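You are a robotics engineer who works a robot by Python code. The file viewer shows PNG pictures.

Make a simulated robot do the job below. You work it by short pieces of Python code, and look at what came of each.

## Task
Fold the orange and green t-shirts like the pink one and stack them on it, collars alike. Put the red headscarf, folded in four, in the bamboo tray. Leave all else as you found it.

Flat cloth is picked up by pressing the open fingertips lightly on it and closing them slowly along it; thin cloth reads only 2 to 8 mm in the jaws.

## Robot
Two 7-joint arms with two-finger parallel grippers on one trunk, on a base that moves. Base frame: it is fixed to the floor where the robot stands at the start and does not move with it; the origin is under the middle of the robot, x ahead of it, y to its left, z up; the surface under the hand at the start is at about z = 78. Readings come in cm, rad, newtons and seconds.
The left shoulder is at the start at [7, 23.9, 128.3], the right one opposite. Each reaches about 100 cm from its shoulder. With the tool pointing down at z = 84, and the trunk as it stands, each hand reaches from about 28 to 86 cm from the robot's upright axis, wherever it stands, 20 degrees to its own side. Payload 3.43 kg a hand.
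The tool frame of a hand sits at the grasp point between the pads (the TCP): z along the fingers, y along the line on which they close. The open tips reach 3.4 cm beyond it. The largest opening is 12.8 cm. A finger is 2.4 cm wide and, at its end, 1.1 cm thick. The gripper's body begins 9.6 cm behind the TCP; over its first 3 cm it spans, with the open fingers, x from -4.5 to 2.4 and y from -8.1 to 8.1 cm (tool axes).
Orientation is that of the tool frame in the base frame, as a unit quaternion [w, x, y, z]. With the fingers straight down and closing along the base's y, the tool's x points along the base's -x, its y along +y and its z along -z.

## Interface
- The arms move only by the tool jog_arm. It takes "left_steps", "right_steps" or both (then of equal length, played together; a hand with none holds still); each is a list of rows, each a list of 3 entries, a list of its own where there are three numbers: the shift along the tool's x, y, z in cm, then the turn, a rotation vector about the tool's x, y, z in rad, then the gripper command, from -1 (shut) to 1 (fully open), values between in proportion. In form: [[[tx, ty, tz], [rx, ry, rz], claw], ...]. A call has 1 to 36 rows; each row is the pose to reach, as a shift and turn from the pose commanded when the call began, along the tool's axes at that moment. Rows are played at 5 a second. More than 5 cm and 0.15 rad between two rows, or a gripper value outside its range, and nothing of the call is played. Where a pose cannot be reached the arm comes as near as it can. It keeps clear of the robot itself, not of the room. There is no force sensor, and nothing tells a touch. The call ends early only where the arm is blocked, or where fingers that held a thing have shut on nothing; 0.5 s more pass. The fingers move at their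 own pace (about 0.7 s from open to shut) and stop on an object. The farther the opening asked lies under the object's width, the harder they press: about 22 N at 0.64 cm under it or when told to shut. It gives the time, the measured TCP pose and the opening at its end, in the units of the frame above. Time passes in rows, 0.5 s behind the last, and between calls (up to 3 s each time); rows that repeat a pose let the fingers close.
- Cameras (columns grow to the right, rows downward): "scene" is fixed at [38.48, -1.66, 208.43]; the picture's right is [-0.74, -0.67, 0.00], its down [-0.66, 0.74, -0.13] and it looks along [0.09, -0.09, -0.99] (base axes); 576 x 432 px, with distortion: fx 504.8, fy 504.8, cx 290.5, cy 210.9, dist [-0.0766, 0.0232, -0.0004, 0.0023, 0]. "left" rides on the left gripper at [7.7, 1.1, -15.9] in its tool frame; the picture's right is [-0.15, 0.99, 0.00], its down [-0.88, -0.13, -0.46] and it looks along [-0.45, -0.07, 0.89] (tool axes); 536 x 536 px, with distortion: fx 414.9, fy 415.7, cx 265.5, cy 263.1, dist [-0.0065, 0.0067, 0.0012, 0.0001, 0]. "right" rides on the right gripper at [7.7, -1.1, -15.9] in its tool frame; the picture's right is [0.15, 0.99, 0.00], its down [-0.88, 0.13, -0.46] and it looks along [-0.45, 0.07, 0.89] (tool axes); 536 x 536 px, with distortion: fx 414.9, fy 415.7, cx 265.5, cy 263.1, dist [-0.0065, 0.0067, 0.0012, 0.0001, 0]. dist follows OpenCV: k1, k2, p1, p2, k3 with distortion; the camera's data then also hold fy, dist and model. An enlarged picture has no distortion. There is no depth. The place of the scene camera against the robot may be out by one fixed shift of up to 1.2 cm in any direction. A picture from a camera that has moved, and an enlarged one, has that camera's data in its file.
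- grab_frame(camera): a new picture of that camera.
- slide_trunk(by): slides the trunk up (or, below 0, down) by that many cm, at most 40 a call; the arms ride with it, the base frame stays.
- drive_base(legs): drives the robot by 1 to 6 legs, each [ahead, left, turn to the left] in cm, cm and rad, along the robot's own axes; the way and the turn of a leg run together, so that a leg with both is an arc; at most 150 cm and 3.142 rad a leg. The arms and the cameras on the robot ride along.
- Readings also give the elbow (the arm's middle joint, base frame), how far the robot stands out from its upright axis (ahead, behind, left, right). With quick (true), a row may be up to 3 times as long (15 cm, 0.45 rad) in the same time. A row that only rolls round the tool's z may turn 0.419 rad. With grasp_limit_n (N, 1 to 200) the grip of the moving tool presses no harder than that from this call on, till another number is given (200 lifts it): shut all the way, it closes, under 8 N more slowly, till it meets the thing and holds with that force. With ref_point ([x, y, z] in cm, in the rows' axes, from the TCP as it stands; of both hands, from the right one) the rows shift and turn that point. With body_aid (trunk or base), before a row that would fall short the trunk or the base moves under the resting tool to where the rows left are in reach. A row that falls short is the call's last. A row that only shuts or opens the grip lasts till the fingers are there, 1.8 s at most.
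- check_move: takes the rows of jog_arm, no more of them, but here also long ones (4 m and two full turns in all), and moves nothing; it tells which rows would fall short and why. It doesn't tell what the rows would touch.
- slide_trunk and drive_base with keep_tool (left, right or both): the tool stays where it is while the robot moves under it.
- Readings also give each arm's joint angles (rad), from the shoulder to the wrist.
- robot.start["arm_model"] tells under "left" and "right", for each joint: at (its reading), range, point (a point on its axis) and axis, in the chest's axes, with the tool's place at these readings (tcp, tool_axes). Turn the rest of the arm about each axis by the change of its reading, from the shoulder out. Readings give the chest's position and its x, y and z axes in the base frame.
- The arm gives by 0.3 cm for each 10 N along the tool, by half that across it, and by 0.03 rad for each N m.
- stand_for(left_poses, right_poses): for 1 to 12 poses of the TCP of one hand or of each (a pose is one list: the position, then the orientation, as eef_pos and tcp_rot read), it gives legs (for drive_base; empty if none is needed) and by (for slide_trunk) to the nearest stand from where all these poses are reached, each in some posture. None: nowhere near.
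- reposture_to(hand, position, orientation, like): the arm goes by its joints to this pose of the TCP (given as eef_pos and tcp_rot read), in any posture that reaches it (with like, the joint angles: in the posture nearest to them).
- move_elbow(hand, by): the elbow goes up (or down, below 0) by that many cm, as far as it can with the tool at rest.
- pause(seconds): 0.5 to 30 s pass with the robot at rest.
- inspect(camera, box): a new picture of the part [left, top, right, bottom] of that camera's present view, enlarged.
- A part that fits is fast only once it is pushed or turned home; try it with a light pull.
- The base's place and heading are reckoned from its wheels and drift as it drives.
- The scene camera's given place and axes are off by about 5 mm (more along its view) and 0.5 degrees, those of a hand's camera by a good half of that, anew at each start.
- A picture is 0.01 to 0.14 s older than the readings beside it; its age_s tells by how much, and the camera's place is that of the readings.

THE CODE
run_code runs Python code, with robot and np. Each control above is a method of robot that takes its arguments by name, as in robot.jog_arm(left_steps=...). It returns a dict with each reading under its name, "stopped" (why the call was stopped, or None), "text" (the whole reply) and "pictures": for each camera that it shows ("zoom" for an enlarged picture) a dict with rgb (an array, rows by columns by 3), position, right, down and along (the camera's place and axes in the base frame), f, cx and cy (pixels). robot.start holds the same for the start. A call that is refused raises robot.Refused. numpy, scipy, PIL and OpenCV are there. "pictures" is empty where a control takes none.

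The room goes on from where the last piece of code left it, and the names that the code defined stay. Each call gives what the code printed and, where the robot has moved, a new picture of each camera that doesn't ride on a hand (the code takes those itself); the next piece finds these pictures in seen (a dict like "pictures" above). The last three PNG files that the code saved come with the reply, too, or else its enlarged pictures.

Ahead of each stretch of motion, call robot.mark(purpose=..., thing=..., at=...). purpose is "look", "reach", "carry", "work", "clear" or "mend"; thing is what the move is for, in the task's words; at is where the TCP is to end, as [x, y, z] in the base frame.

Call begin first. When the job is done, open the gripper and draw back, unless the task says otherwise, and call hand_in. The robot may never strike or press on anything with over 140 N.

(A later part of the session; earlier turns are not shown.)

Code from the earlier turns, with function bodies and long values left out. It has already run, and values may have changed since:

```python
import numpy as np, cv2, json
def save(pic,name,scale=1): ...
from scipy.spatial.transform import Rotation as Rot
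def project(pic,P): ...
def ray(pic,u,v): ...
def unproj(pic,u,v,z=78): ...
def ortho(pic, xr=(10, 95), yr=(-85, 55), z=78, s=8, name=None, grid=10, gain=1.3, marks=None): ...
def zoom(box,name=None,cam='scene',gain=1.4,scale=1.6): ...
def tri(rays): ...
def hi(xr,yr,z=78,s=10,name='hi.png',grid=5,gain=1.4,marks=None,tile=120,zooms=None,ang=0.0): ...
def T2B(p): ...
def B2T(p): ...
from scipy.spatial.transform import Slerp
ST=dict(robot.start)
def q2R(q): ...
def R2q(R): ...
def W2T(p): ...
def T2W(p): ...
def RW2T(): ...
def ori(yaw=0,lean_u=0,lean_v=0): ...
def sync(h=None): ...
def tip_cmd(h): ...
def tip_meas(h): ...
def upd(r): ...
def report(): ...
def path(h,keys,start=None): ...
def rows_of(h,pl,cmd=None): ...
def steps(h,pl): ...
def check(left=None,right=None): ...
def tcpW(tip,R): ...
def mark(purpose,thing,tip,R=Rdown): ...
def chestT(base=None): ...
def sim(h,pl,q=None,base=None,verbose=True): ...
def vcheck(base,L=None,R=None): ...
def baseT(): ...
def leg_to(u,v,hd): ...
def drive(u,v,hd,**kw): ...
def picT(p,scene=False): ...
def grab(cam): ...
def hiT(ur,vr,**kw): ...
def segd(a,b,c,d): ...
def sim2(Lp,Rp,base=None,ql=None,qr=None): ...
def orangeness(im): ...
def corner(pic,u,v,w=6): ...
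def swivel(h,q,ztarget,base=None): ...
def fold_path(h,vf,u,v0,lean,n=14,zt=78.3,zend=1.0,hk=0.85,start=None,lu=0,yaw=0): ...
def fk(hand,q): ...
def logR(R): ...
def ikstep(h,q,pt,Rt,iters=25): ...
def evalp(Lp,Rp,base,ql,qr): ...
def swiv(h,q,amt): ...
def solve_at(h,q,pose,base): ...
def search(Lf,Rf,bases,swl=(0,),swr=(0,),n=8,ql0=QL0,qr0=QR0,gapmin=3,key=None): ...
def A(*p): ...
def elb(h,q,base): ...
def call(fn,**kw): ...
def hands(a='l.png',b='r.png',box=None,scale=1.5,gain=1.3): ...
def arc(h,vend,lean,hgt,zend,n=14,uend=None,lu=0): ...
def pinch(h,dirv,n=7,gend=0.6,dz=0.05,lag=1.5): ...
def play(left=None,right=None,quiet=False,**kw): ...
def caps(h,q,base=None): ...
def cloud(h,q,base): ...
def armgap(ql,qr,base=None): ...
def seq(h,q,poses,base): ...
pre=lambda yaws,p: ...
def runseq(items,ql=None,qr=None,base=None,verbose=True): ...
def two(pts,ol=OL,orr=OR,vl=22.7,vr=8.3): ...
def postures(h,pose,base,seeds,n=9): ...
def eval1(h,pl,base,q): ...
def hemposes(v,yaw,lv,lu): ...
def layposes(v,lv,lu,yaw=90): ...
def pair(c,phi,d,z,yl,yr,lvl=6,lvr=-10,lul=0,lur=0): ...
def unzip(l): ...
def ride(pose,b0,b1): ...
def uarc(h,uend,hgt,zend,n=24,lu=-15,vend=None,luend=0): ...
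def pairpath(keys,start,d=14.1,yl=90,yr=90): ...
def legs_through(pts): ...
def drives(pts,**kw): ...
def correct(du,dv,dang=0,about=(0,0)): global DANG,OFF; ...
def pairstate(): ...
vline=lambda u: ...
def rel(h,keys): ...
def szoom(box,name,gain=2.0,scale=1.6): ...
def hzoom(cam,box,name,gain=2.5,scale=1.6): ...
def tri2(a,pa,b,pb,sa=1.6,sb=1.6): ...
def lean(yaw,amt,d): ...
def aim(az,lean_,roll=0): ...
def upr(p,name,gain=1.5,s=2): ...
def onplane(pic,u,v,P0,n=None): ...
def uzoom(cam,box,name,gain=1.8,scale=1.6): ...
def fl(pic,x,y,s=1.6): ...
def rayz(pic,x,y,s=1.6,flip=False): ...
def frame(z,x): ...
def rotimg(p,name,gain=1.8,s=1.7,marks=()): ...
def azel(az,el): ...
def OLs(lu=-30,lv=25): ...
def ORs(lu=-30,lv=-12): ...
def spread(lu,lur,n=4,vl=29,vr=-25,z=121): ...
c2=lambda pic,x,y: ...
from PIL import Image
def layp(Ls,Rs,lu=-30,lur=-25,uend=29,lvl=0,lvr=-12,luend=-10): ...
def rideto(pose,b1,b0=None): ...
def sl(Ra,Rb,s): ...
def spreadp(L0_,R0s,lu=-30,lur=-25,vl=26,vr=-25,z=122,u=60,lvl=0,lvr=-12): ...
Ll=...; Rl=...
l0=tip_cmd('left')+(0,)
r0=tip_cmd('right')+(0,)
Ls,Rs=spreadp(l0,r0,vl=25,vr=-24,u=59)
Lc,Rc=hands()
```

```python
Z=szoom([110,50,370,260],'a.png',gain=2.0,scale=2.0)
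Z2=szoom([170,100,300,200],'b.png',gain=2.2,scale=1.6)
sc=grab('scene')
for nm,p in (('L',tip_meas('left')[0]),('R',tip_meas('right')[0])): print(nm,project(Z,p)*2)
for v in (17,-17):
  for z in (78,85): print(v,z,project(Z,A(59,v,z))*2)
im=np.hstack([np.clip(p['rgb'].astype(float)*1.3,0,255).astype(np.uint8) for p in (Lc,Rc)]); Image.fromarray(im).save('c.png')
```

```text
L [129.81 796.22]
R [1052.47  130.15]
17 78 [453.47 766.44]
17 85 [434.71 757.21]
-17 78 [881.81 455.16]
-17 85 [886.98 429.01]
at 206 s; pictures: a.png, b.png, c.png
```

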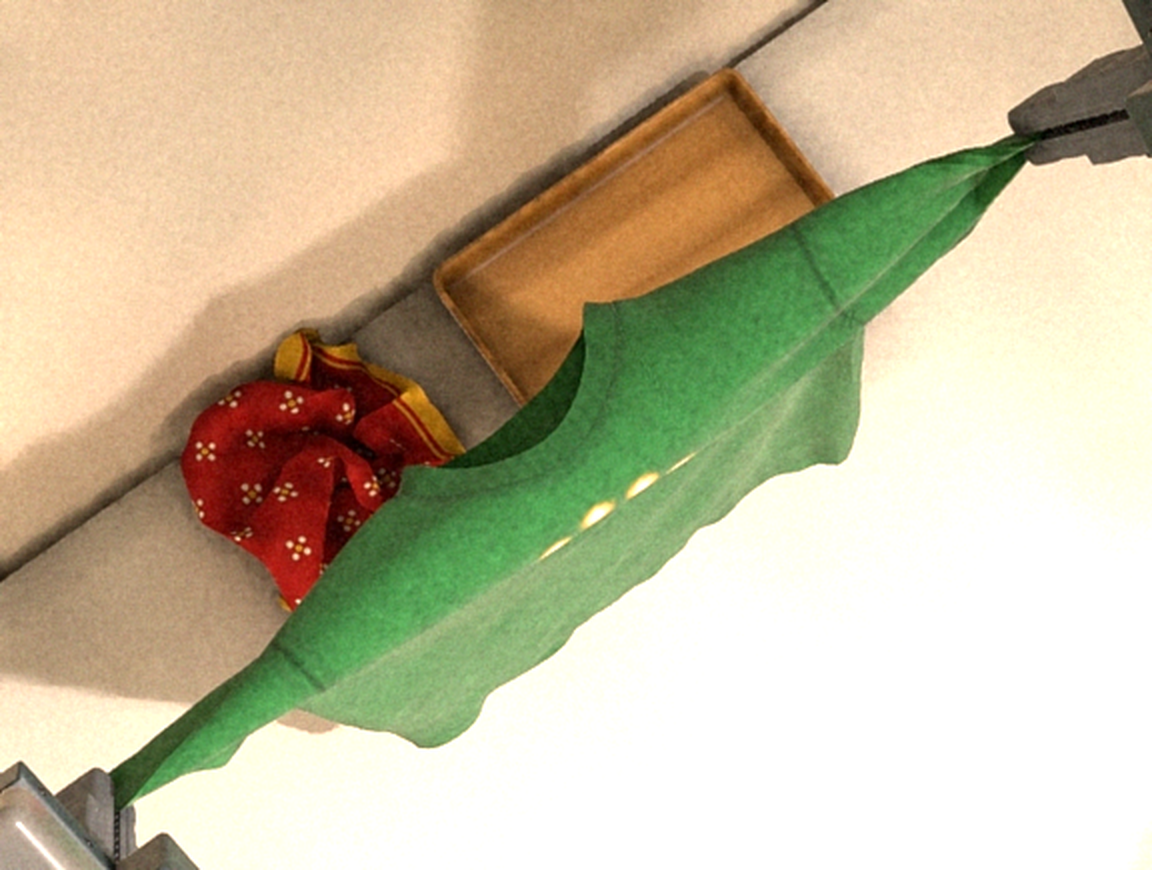

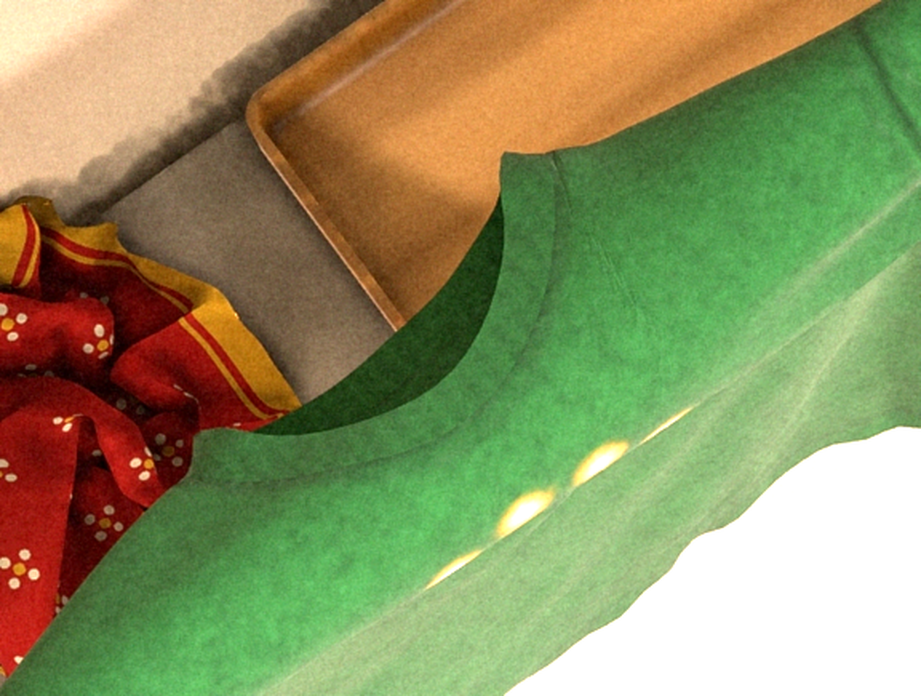

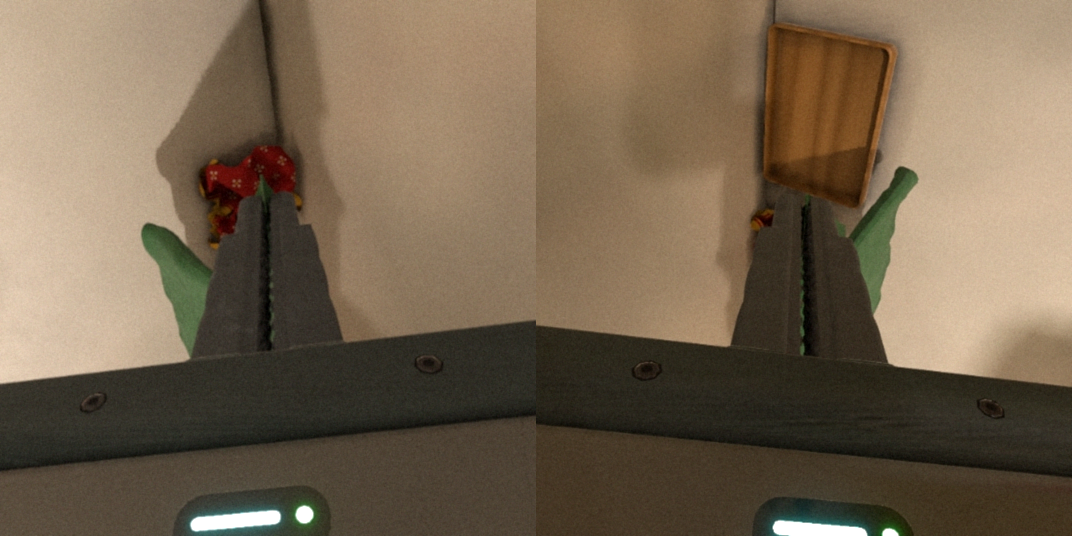

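```python
def layk(v,yaw,l0,lv,le):
    K=[(3,63,119.5,l0),(3,61,113,l0),(3,55,107,l0),(4,45,98,(l0+le)/2),(4,35.5,89.5,le),(4,30,84.5,le)]
    return [(n,(u,v,z),ori(yaw,l,lv),0) for n,u,z,l in K]
for le in (-25,-35,-45):
    Ll=path('left',layk(25,-90,-30,0,le));Rl=path('right',layk(-24,90,-25,-12,le))
    Le=path('left',[(4,(28.5,25,79.5),None,0)],start=Ll[-1]);Re=path('right',[(4,(28.5,-24,79.5),None,0)],start=Rl[-1])
    print(le,steps('left',Ll)); runseq([('move',Ll,Rl),('move',Le,Re)])
```

```text
-25 (3.43, 0.011)
move {'ev': 36.4, 'err': 0.003, 'gap': 34.9, 'q4': 1.42} L [-11.7  36.2 119.2] [-0.02  0.96 -0.54  1.88  0.58 -0.94 -1.05] R [ 28.6 -60.2 118.3] [ 0.82  0.54 -1.92  2.09  0.12 -1.34  0.48]
move {'ev': 35.8, 'err': 0.001, 'gap': 34.9, 'q4': 1.78} L [-12.5  34.6 117.3] [-0.05  0.91 -0.57  1.78  0.53 -0.84 -1.08] R [ 26.7 -59.4 115.9] [ 0.74  0.51 -1.95  1.97  0.04 -1.27  0.51]
-35 (3.5, 0.011)
move {'ev': 36.2, 'err': 0.003, 'gap': 34.9, 'q4': 1.42} L [-15.5  35.1 118.5] [-0.17  0.94 -0.45  1.9   0.4  -0.74 -0.99] R [ 27.  -59.1 116.1] [ 0.75  0.51 -1.98  2.08 -0.12 -1.46  0.55]
move {'ev': 34.7, 'err': 0.001, 'gap': 34.9, 'q4': 1.78} L [-16.2  33.2 116.5] [-0.19  0.87 -0.47  1.78  0.35 -0.63 -1.02] R [ 25.  -58.2 113.9] [ 0.69  0.47 -2.01  1.94 -0.19 -1.39  0.6 ]
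-45 (3.58, 0.033)
move {'ev': 35.9, 'err': 0.003, 'gap': 34.9, 'q4': 1.42} L [-19.4  32.6 116.7] [-0.31  0.86 -0.34  1.86  0.22 -0.53 -0.96] R [ 25.3 -57.8 113.9] [ 0.69  0.46 -2.04  2.02 -0.34 -1.58  0.6 ]
move {'ev': 32.0, 'err': 0.001, 'gap': 34.9, 'q4': 1.73} L [-19.8  30.4 114.7] [-0.31  0.79 -0.36  1.73  0.18 -0.42 -0.99] R [ 23.3 -56.7 111.9] [ 0.63  0.43 -2.06  1.88 -0.39 -1.51  0.66]
at 206 s; pictures: none, as the robot has not moved
```

```python
Ll=path('left',layk(25,-90,-30,0,-35));Rl=path('right',layk(-24,90,-25,-12,-35))
mark('work','green t-shirt',A(30,25,84.5),ori(-90,-35,0))
play(Ll,Rl)
hiT((12,88),(-35,40),s=12,gain=1.3)
Lc,Rc=hands()
```

```text
t 211.0 stopped None base [-15.12, -18.62, -0.049] chest z 145.18
left tip [29.98 24.98 84.48] err [-0.02 -0.02 -0.02] rot err 0.005 open 0.27 elbow [-15.8  35.2 118.5] q [-0.206, 0.932, -0.426, 1.92, 0.375, -0.738, -0.984]
right tip [ 30.09 -23.89  84.35] err [ 0.09  0.11 -0.15] rot err 0.005 open 0.3 elbow [ 27.4 -58.9 115.7] q [0.744, 0.508, -1.986, 2.087, -0.136, -1.485, 0.553]
at 211 s; pictures: scene, hi.png, hands.png
```

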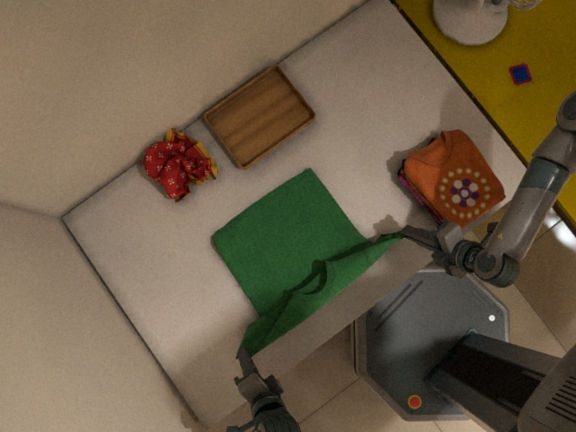

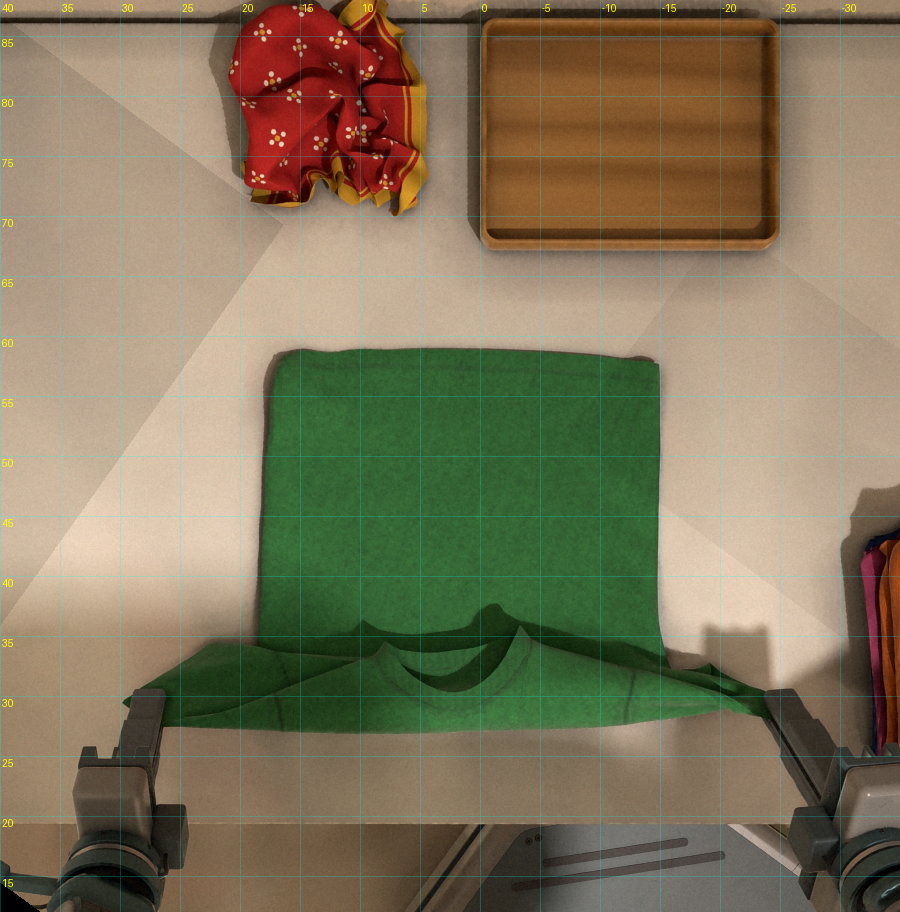

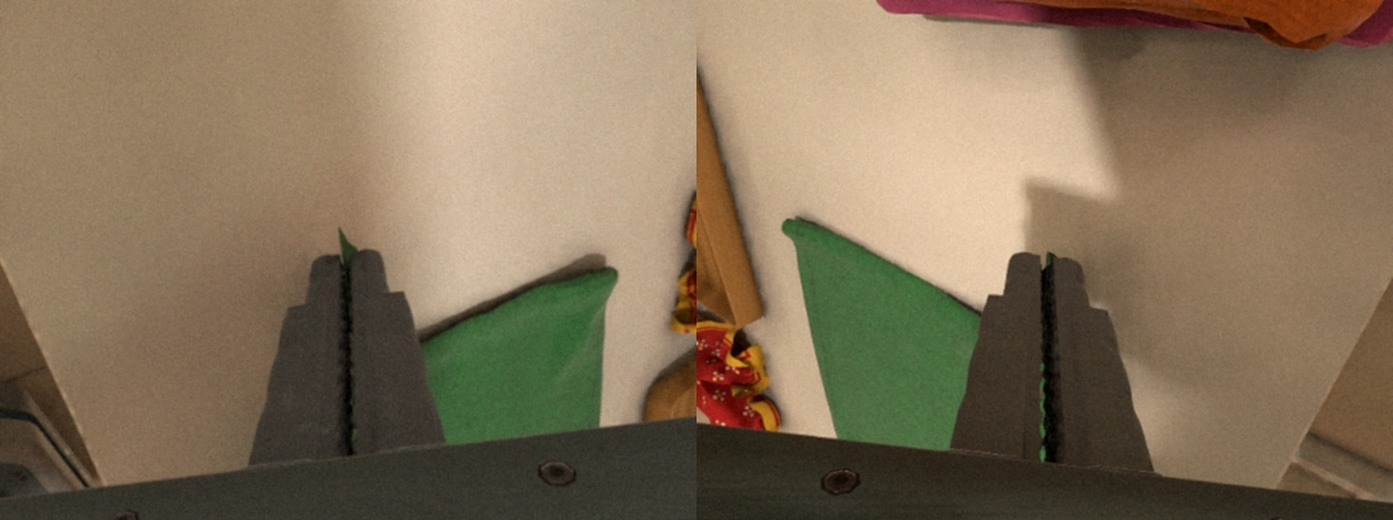

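```python
def relay(v,yaw,l0,lv):
    K=[(3,36,91,-35),(4,49,103,-33),(4,62,113.5,l0),(3,67,116,l0),(3,66.5,112,l0),(3,63,106.5,l0),(3,55,99.5,l0),(4,46,91.5,-33),(4,38,84.5,-38),(4,34,80.3,-42)]
    return [(n,(u,v,z),ori(yaw,l,lv),0) for n,u,z,l in K]
Ll=path('left',relay(25,-90,-30,0));Rl=path('right',relay(-24,90,-28,-12))
print(len(Ll),steps('left',Ll)); runseq([('move',Ll,Rl)])
E,err,q4,qs=eval1('right',Rl,baseT()+(145.2,),ST['right_joint angles']); print(E[::4],q4)
```

```text
35 (4.75, 0.022)
move {'ev': 36.5, 'err': 0.003, 'gap': 34.9, 'q4': 1.22} L [-14.3  31.3 114.2] [-0.13  0.8  -0.46  1.69  0.31 -0.54 -1.06] R [ 24.7 -58.7 113.9] [ 0.67  0.49 -1.94  1.87 -0.28 -1.36  0.56]
[[ 28.07 -59.53 117.47]
 [ 33.63 -61.55 126.48]
 [ 37.36 -62.23 137.82]
 [ 38.98 -59.72 142.6 ]
 [ 38.96 -59.27 140.6 ]
 [ 37.73 -60.42 136.02]
 [ 34.81 -61.39 128.71]
 [ 30.5  -60.64 120.96]
 [ 26.2  -59.29 115.5 ]] 1.600949971002696
at 211 s; pictures: none, as the robot has not moved
```

```python
mark('mend','green t-shirt',A(34,25,80.3),ori(-90,-42,0))
play(Ll,Rl)
hiT((12,88),(-35,40),s=12,gain=1.3)
Lc,Rc=hands()
```

```text
t 218.8 stopped None base [-15.12, -18.62, -0.049] chest z 145.17
left tip [33.97 25.01 80.41] err [-0.03  0.01  0.11] rot err 0.004 open 0.27 elbow [-14.4  31.5 114.3] q [-0.155, 0.799, -0.436, 1.721, 0.297, -0.55, -1.047]
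right tip [ 34.05 -23.88  80.17] err [ 0.05  0.12 -0.13] rot err 0.004 open 0.3 elbow [ 24.7 -58.9 113.4] q [0.649, 0.499, -1.922, 1.885, -0.304, -1.367, 0.546]
at 220 s; pictures: scene, hi.png, hands.png
```

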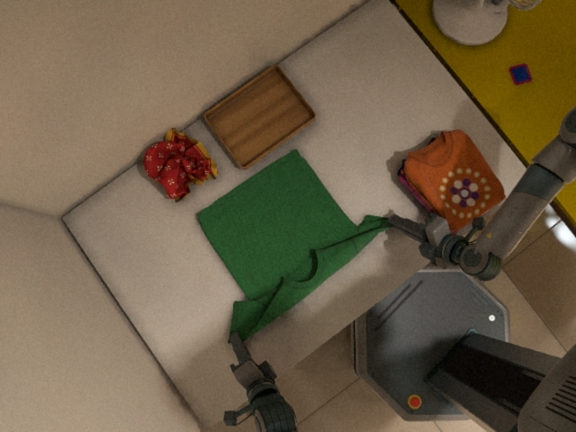

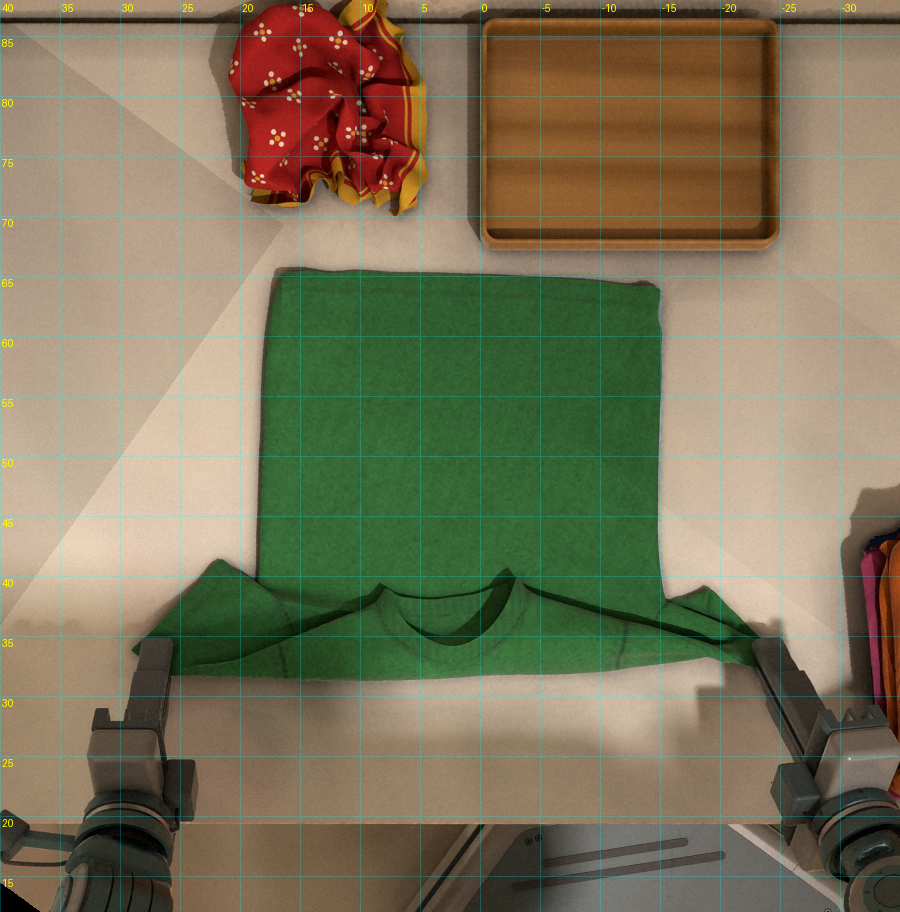

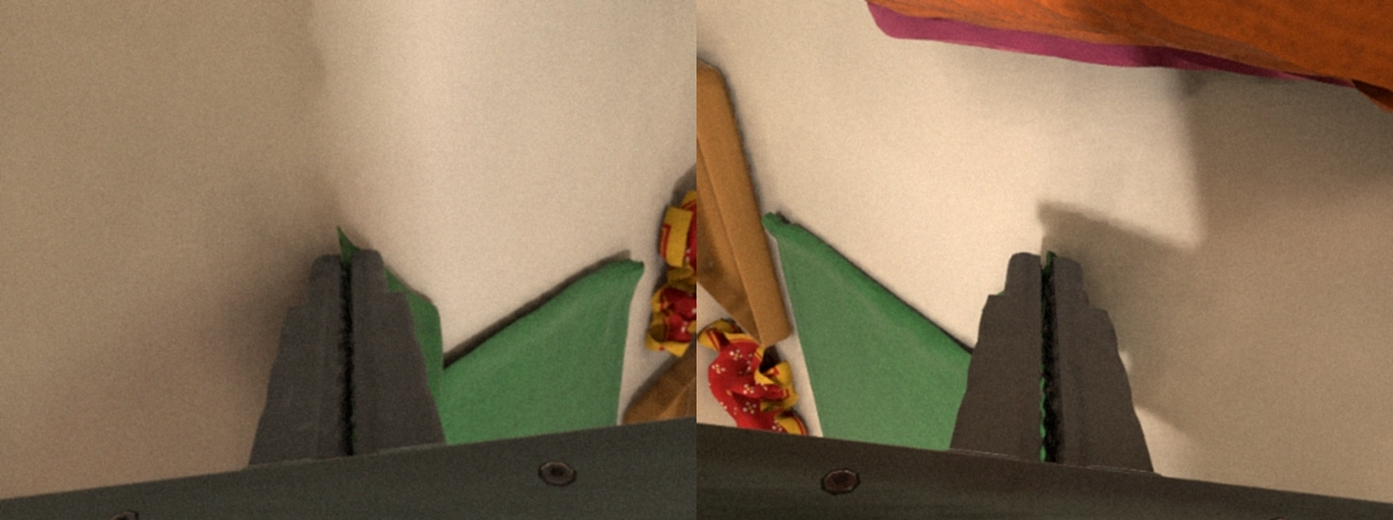

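```python
hiT((26,46),(-30,0),s=36,gain=2.2,tile=70,grid=5,z=79.5,name='a.png')
hiT((26,46),(2,32),s=36,gain=2.2,tile=70,grid=5,z=79.5,name='b.png')
```

```text
at 220 s; pictures: a.png, b.png
```

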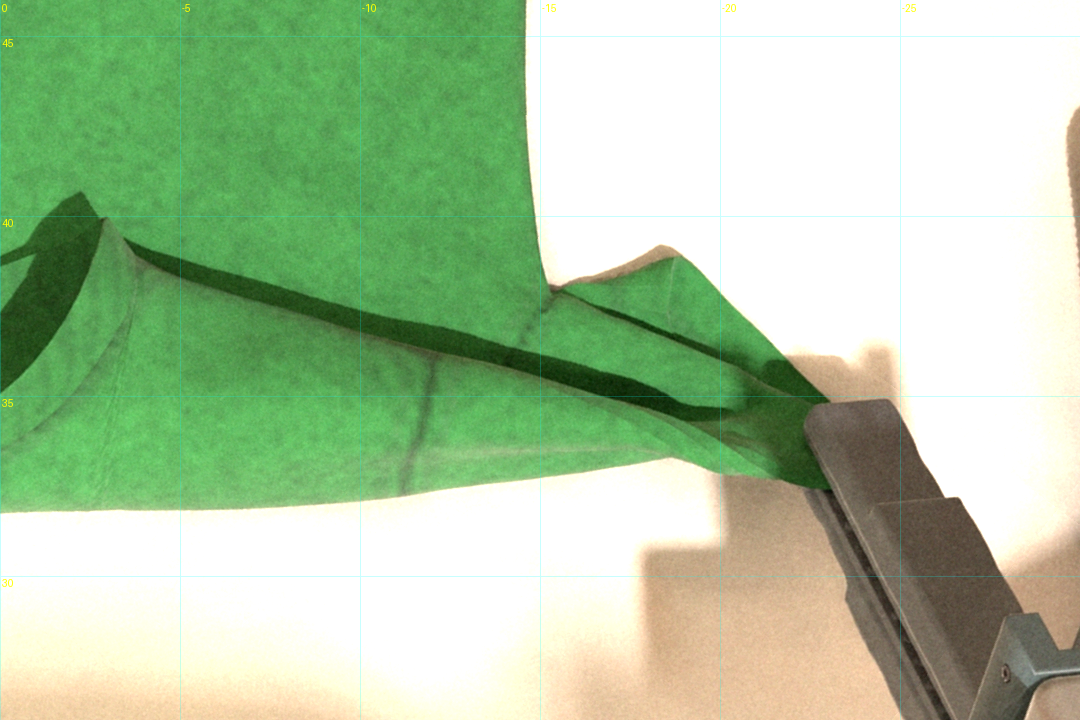

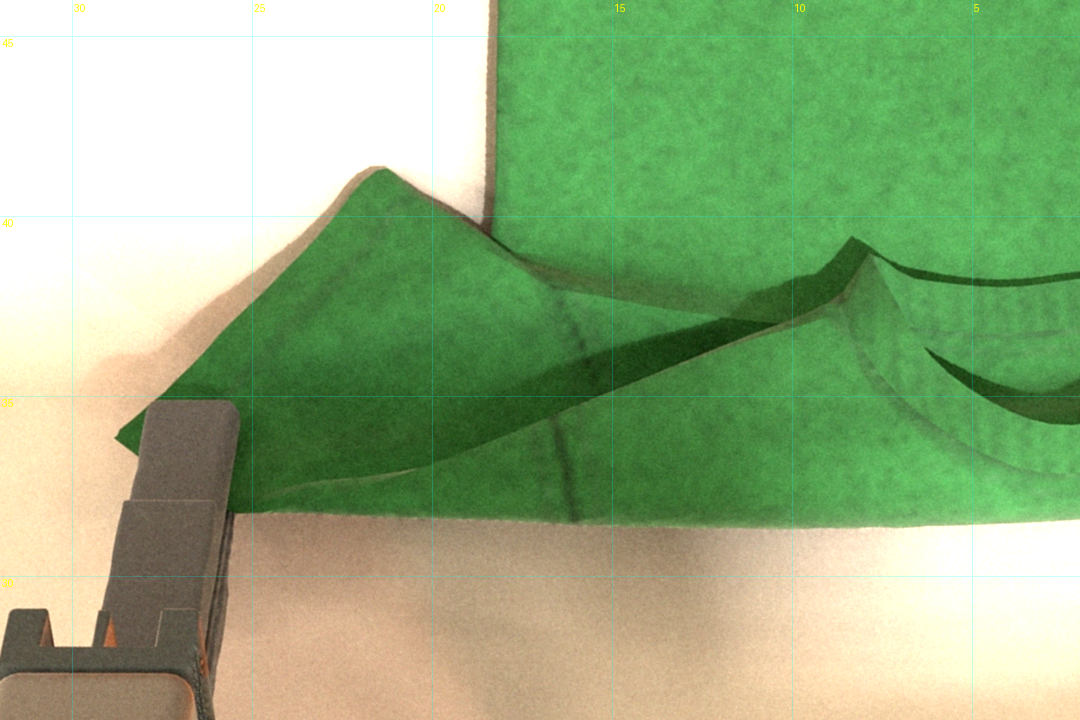

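```python
def relsw(h,yaw,v0,vs,lv,sg):
    p,R=tip_cmd(h); a=A(32.6,v0,79.9); back=-R[:,2]
    P1=path(h,[(2,a,None,0),(3,a+back*0.3,None,2.4),(3,a+back*5+A(0,sg*0.5,0),None,2.4),(4,(36,(v0+vs)/2,88),ori(yaw,-20,lv),2.0),(4,(43,vs,83.5),ori(yaw,0,lv*0.5),1.5)])
    return P1
L1=relsw('left',-90,25,13.0,0,1);R1=relsw('right',90,-24,-9.5,-8,-1)
L2=path('left',[(3,(42.5,13,79.1),None,1.5),(10,(20.5,13,79.1),None,1.5),(2,(19.5,13,83),None,2.5)],start=L1[-1])
R2=path('right',[(3,(42.5,-9.5,79.15),None,1.5),(10,(20.5,-9.5,79.15),None,1.5),(2,(19.5,-9.5,83),None,2.5)],start=R1[-1])
print(steps('left',L1+L2),steps('right',R1+R2))
runseq([('move',L1,R1),('move',L2,R2)])
```

```text
(3.54, 0.096) (4.06, 0.098)
move {'ev': 34.9, 'err': 0.003, 'gap': 13.6, 'q4': 1.27} L [ 11.   23.4 113.6] [ 0.56  0.48 -0.75  1.39  0.71 -1.55 -1.19] R [ 34.  -42.2 121.1] [ 0.97  0.14 -1.61  1.27  1.04 -1.23 -0.2 ]
move {'ev': 31.9, 'err': 0.003, 'gap': 13.6, 'q4': 1.16} L [ -8.2  31.9 114.2] [ 0.08  0.8  -0.71  2.03  0.64 -1.52 -0.91] R [ 28.5 -43.7 114.4] [ 0.77  0.15 -1.75  1.8   0.72 -1.44  0.34]
at 220 s; pictures: none, as the robot has not moved
```

```python
mark('work','green t-shirt',A(43,13,83.5),ori(-90,0,0))
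play(L1,R1)
hiT((15,70),(-32,36),s=14,gain=1.5)
Lc,Rc=hands()
```

```text
t 224.4 stopped None base [-15.12, -18.62, -0.049] chest z 145.2
left tip [43.09 13.05 83.55] err [0.09 0.05 0.05] rot err 0.003 open 1.51 elbow [ 10.8  23.9 113.1] q [0.534, 0.49, -0.733, 1.442, 0.693, -1.578, -1.176]
right tip [43.11 -9.43 83.38] err [ 0.11  0.07 -0.12] rot err 0.004 open 1.51 elbow [ 34.6 -42.9 120.5] q [0.958, 0.157, -1.595, 1.326, 1.004, -1.25, -0.168]
at 224 s; pictures: scene, hi.png, hands.png
```

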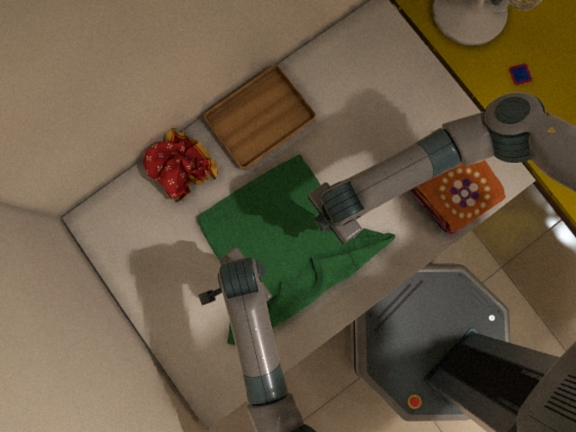

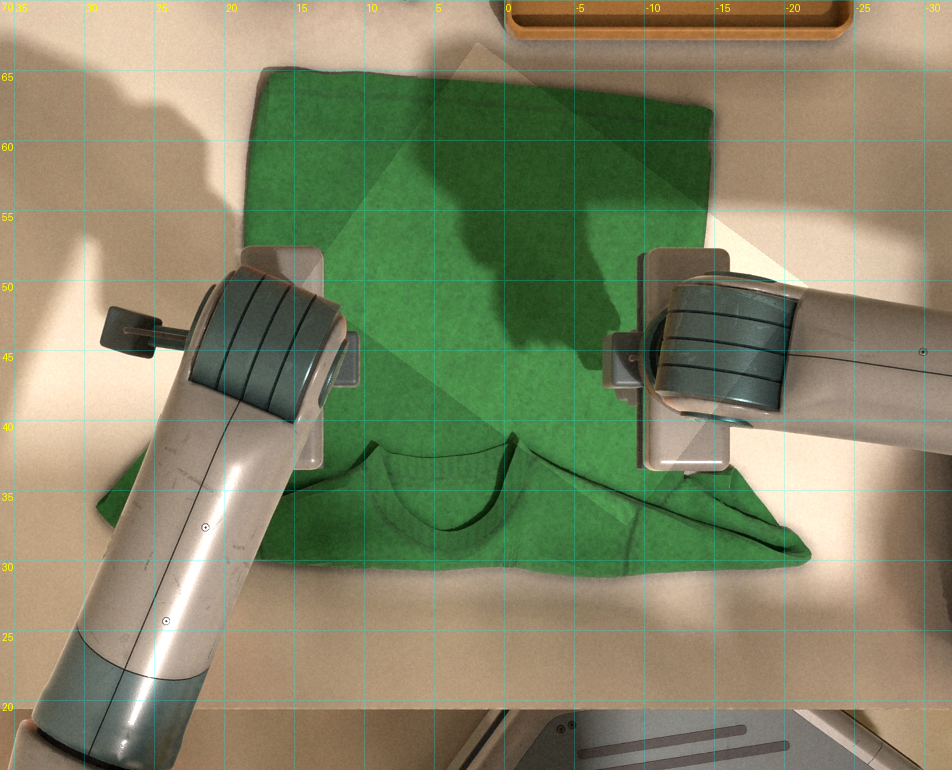

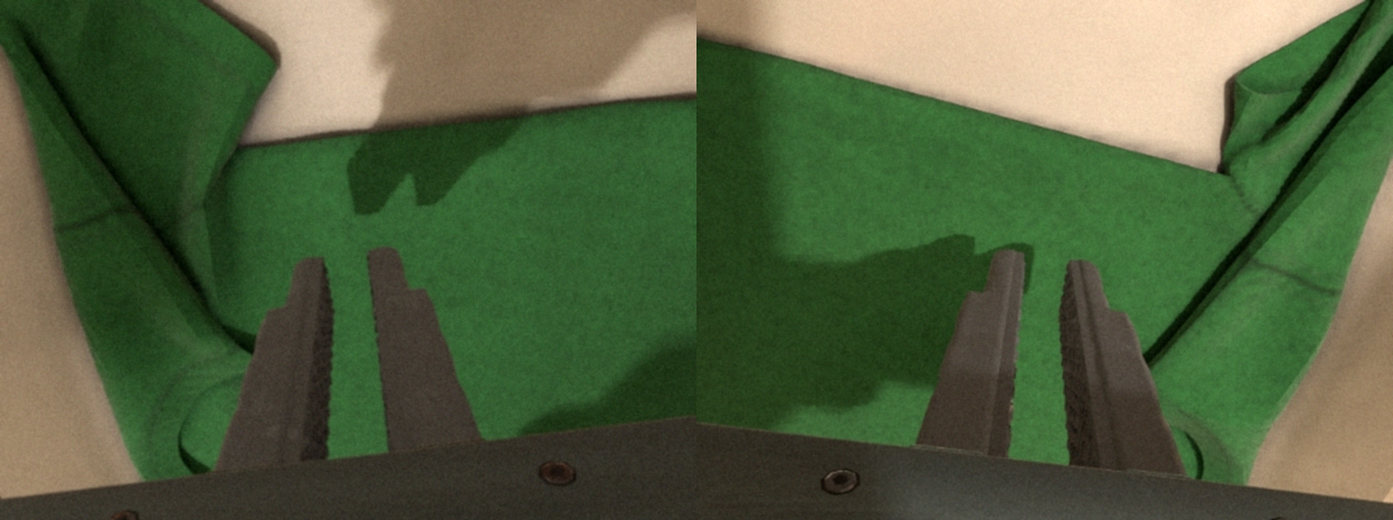

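```python
L2=path('left',[(3,(41.0,13,79.15),None,1.5),(6,(28,13.6,79.15),None,1.5)])
R2=path('right',[(3,(40.0,-7,79.2),None,1.5),(6,(27,-6.4,79.2),None,1.5)])
print(runseq([('move',L2,R2)])[0])
mark('work','green t-shirt',A(28,13.6,79.15),ori(-90,0,0))
play(L2,R2)
hiT((12,70),(-32,36),s=14,gain=1.5)
Lc,Rc=hands()
```

```text
move {'ev': 28.0, 'err': 0.003, 'gap': 10.9, 'q4': 1.17} L [ -2.1  28.  111.6] [ 0.23  0.66 -0.72  1.74  0.65 -1.49 -1.07] R [ 29.  -40.8 115.2] [ 0.8   0.08 -1.7   1.5   0.8  -1.3   0.14]
{'ev': 28.0, 'err': 0.003, 'gap': 10.9, 'q4': 1.17}
t 226.7 stopped None base [-15.13, -18.62, -0.049] chest z 145.2
left tip [28.07 13.67 79.21] err [0.07 0.07 0.06] rot err 0.002 open 1.51 elbow [ -2.1  28.4 111.5] q [0.213, 0.665, -0.71, 1.772, 0.635, -1.494, -1.049]
right tip [27.1  -6.34 79.05] err [ 0.1   0.06 -0.15] rot err 0.002 open 1.51 elbow [ 29.4 -41.1 114.7] q [0.789, 0.096, -1.7, 1.531, 0.77, -1.311, 0.155]
at 227 s; pictures: scene, hi.png, hands.png
```

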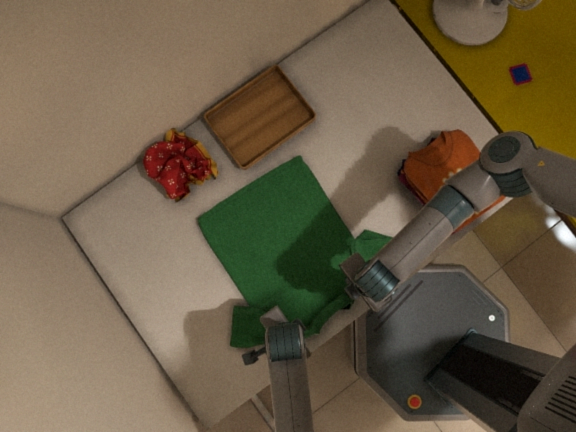

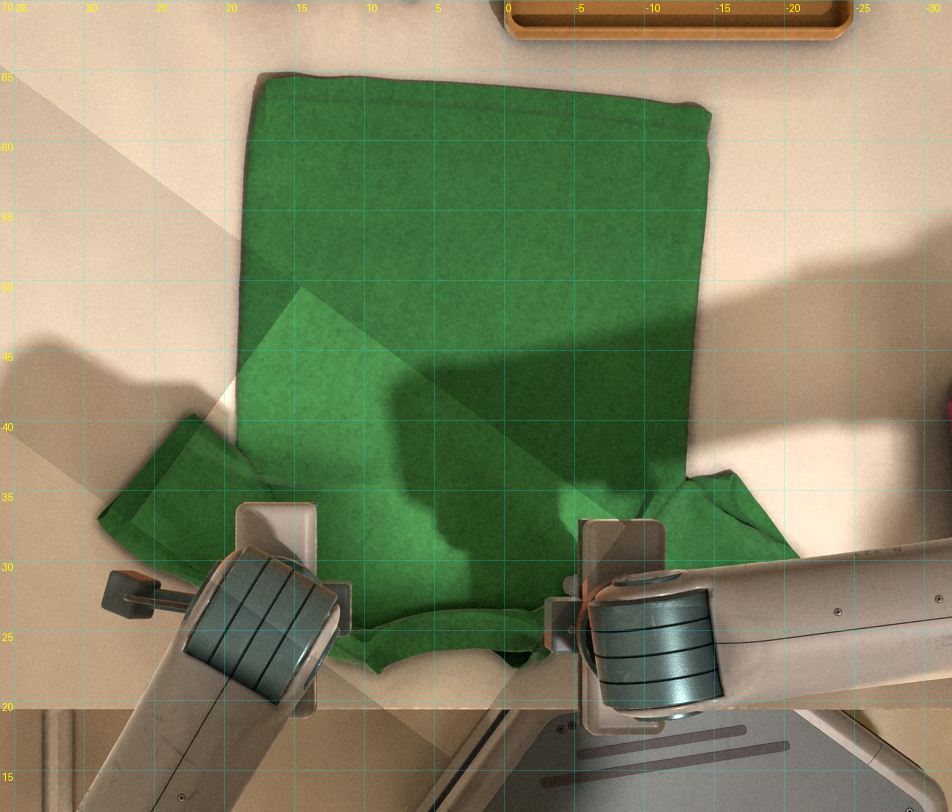

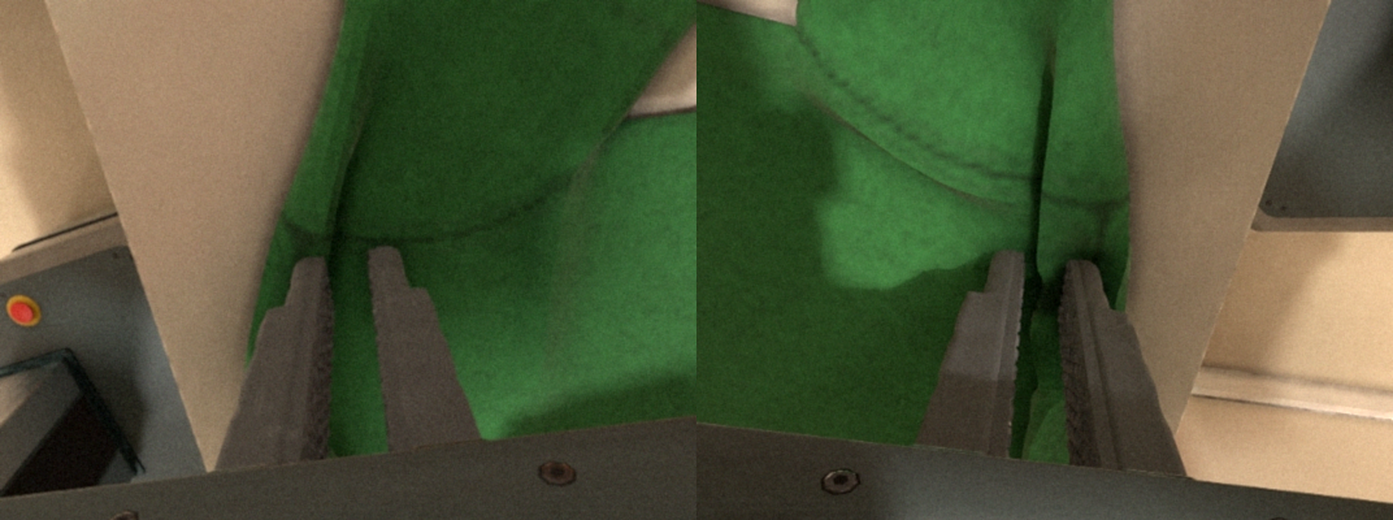

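```python
L2=path('left',[(5,(20.5,14.1,79.15),None,1.5),(3,(18,16,86),None,3.0)])
R2=path('right',[(5,(19.5,-5.9,79.2),None,1.5),(3,(18,-8,86),None,3.0)])
print(runseq([('move',L2,R2)])[0])
mark('work','green t-shirt',A(18,16,86),ori(-90,0,0))
play(L2,R2)
hiT((12,70),(-32,36),s=14,gain=1.5)
Lc,Rc=hands()
```

```text
move {'ev': 34.3, 'err': 0.001, 'gap': 10.9, 'q4': 1.53} L [-10.2  34.3 116.8] [ 0.03  0.89 -0.62  2.11  0.71 -1.53 -0.93] R [ 28.3 -42.1 114.4] [ 0.77  0.11 -1.71  1.85  0.73 -1.53  0.38]
{'ev': 34.3, 'err': 0.001, 'gap': 10.9, 'q4': 1.53}
t 229.3 stopped None base [-15.12, -18.62, -0.049] chest z 145.17
left tip [17.97 16.03 86.07] err [-0.03  0.03  0.07] rot err 0.006 open 3.02 elbow [ -9.9  35.  117.3] q [0.017, 0.904, -0.635, 2.143, 0.693, -1.522, -0.899]
right tip [18.1  -7.94 85.88] err [ 0.1   0.06 -0.12] rot err 0.006 open 3.02 elbow [ 29.1 -42.  114.2] q [0.777, 0.115, -1.733, 1.883, 0.712, -1.538, 0.405]
at 229 s; pictures: scene, hi.png, hands.png
```

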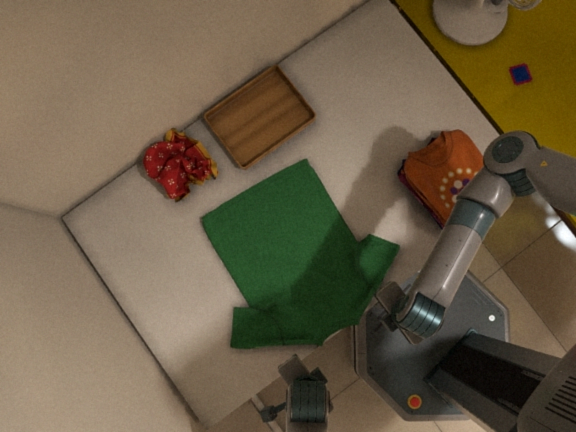

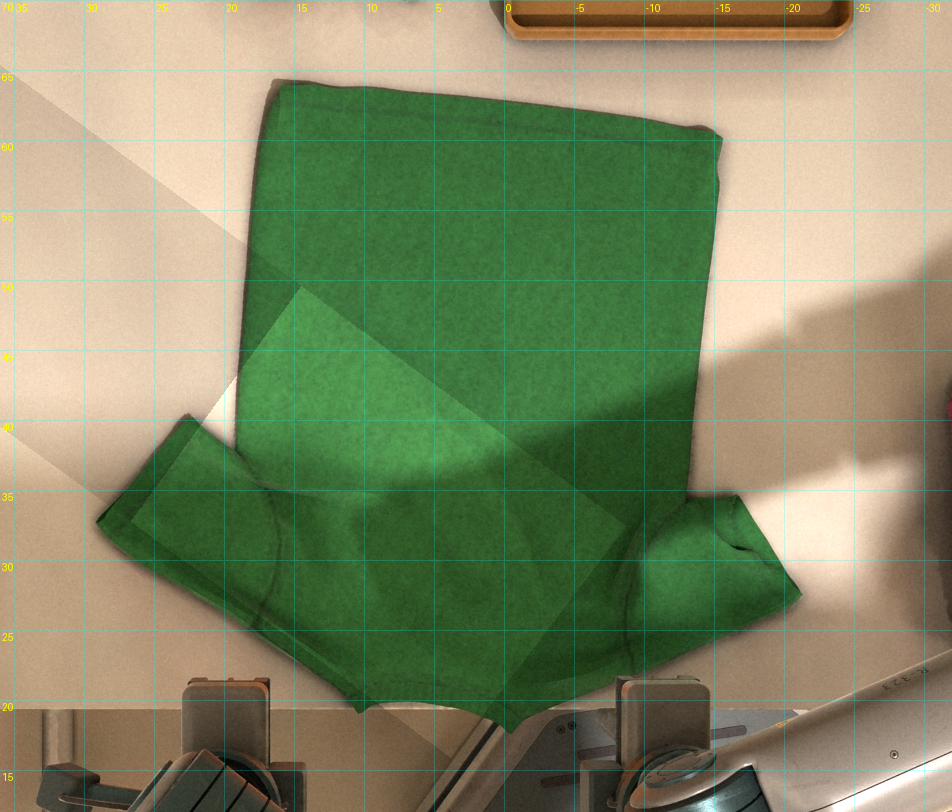

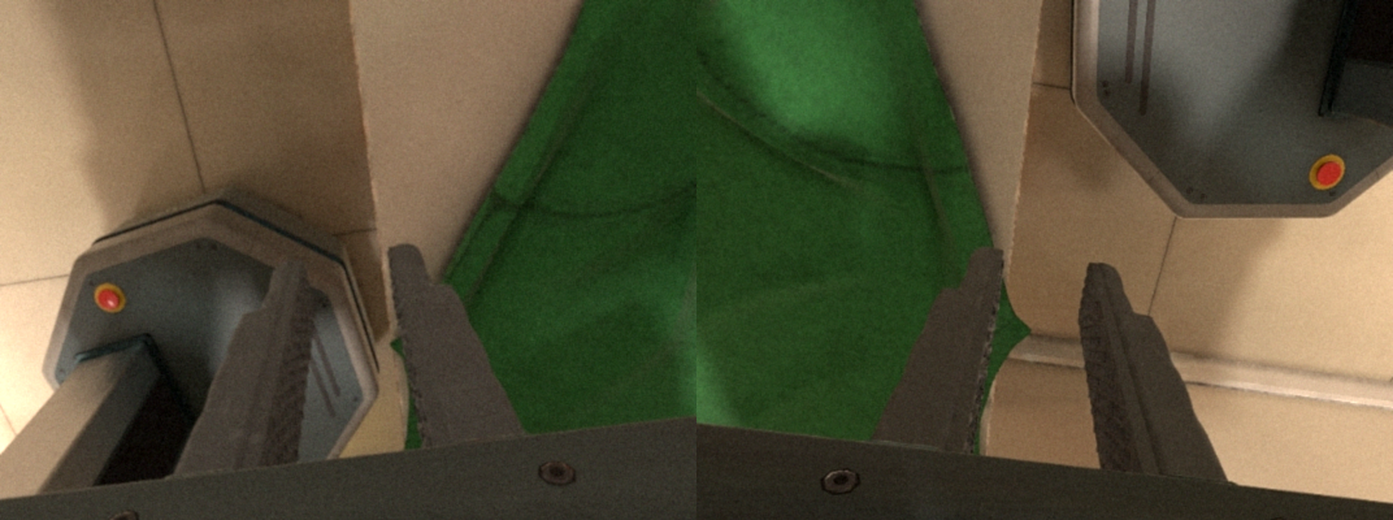

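```python
im=hiT((15,68),(-24,32),s=20,gain=2.4,tile=90,z=78.5,name='a.png')
hiT((16,42),(-24,2),s=36,gain=3.2,tile=70,z=78.5,name='b.png')
hiT((16,42),(6,32),s=36,gain=3.2,tile=70,z=78.5,name='c.png')
```

```text
at 229 s; pictures: a.png, b.png, c.png
```

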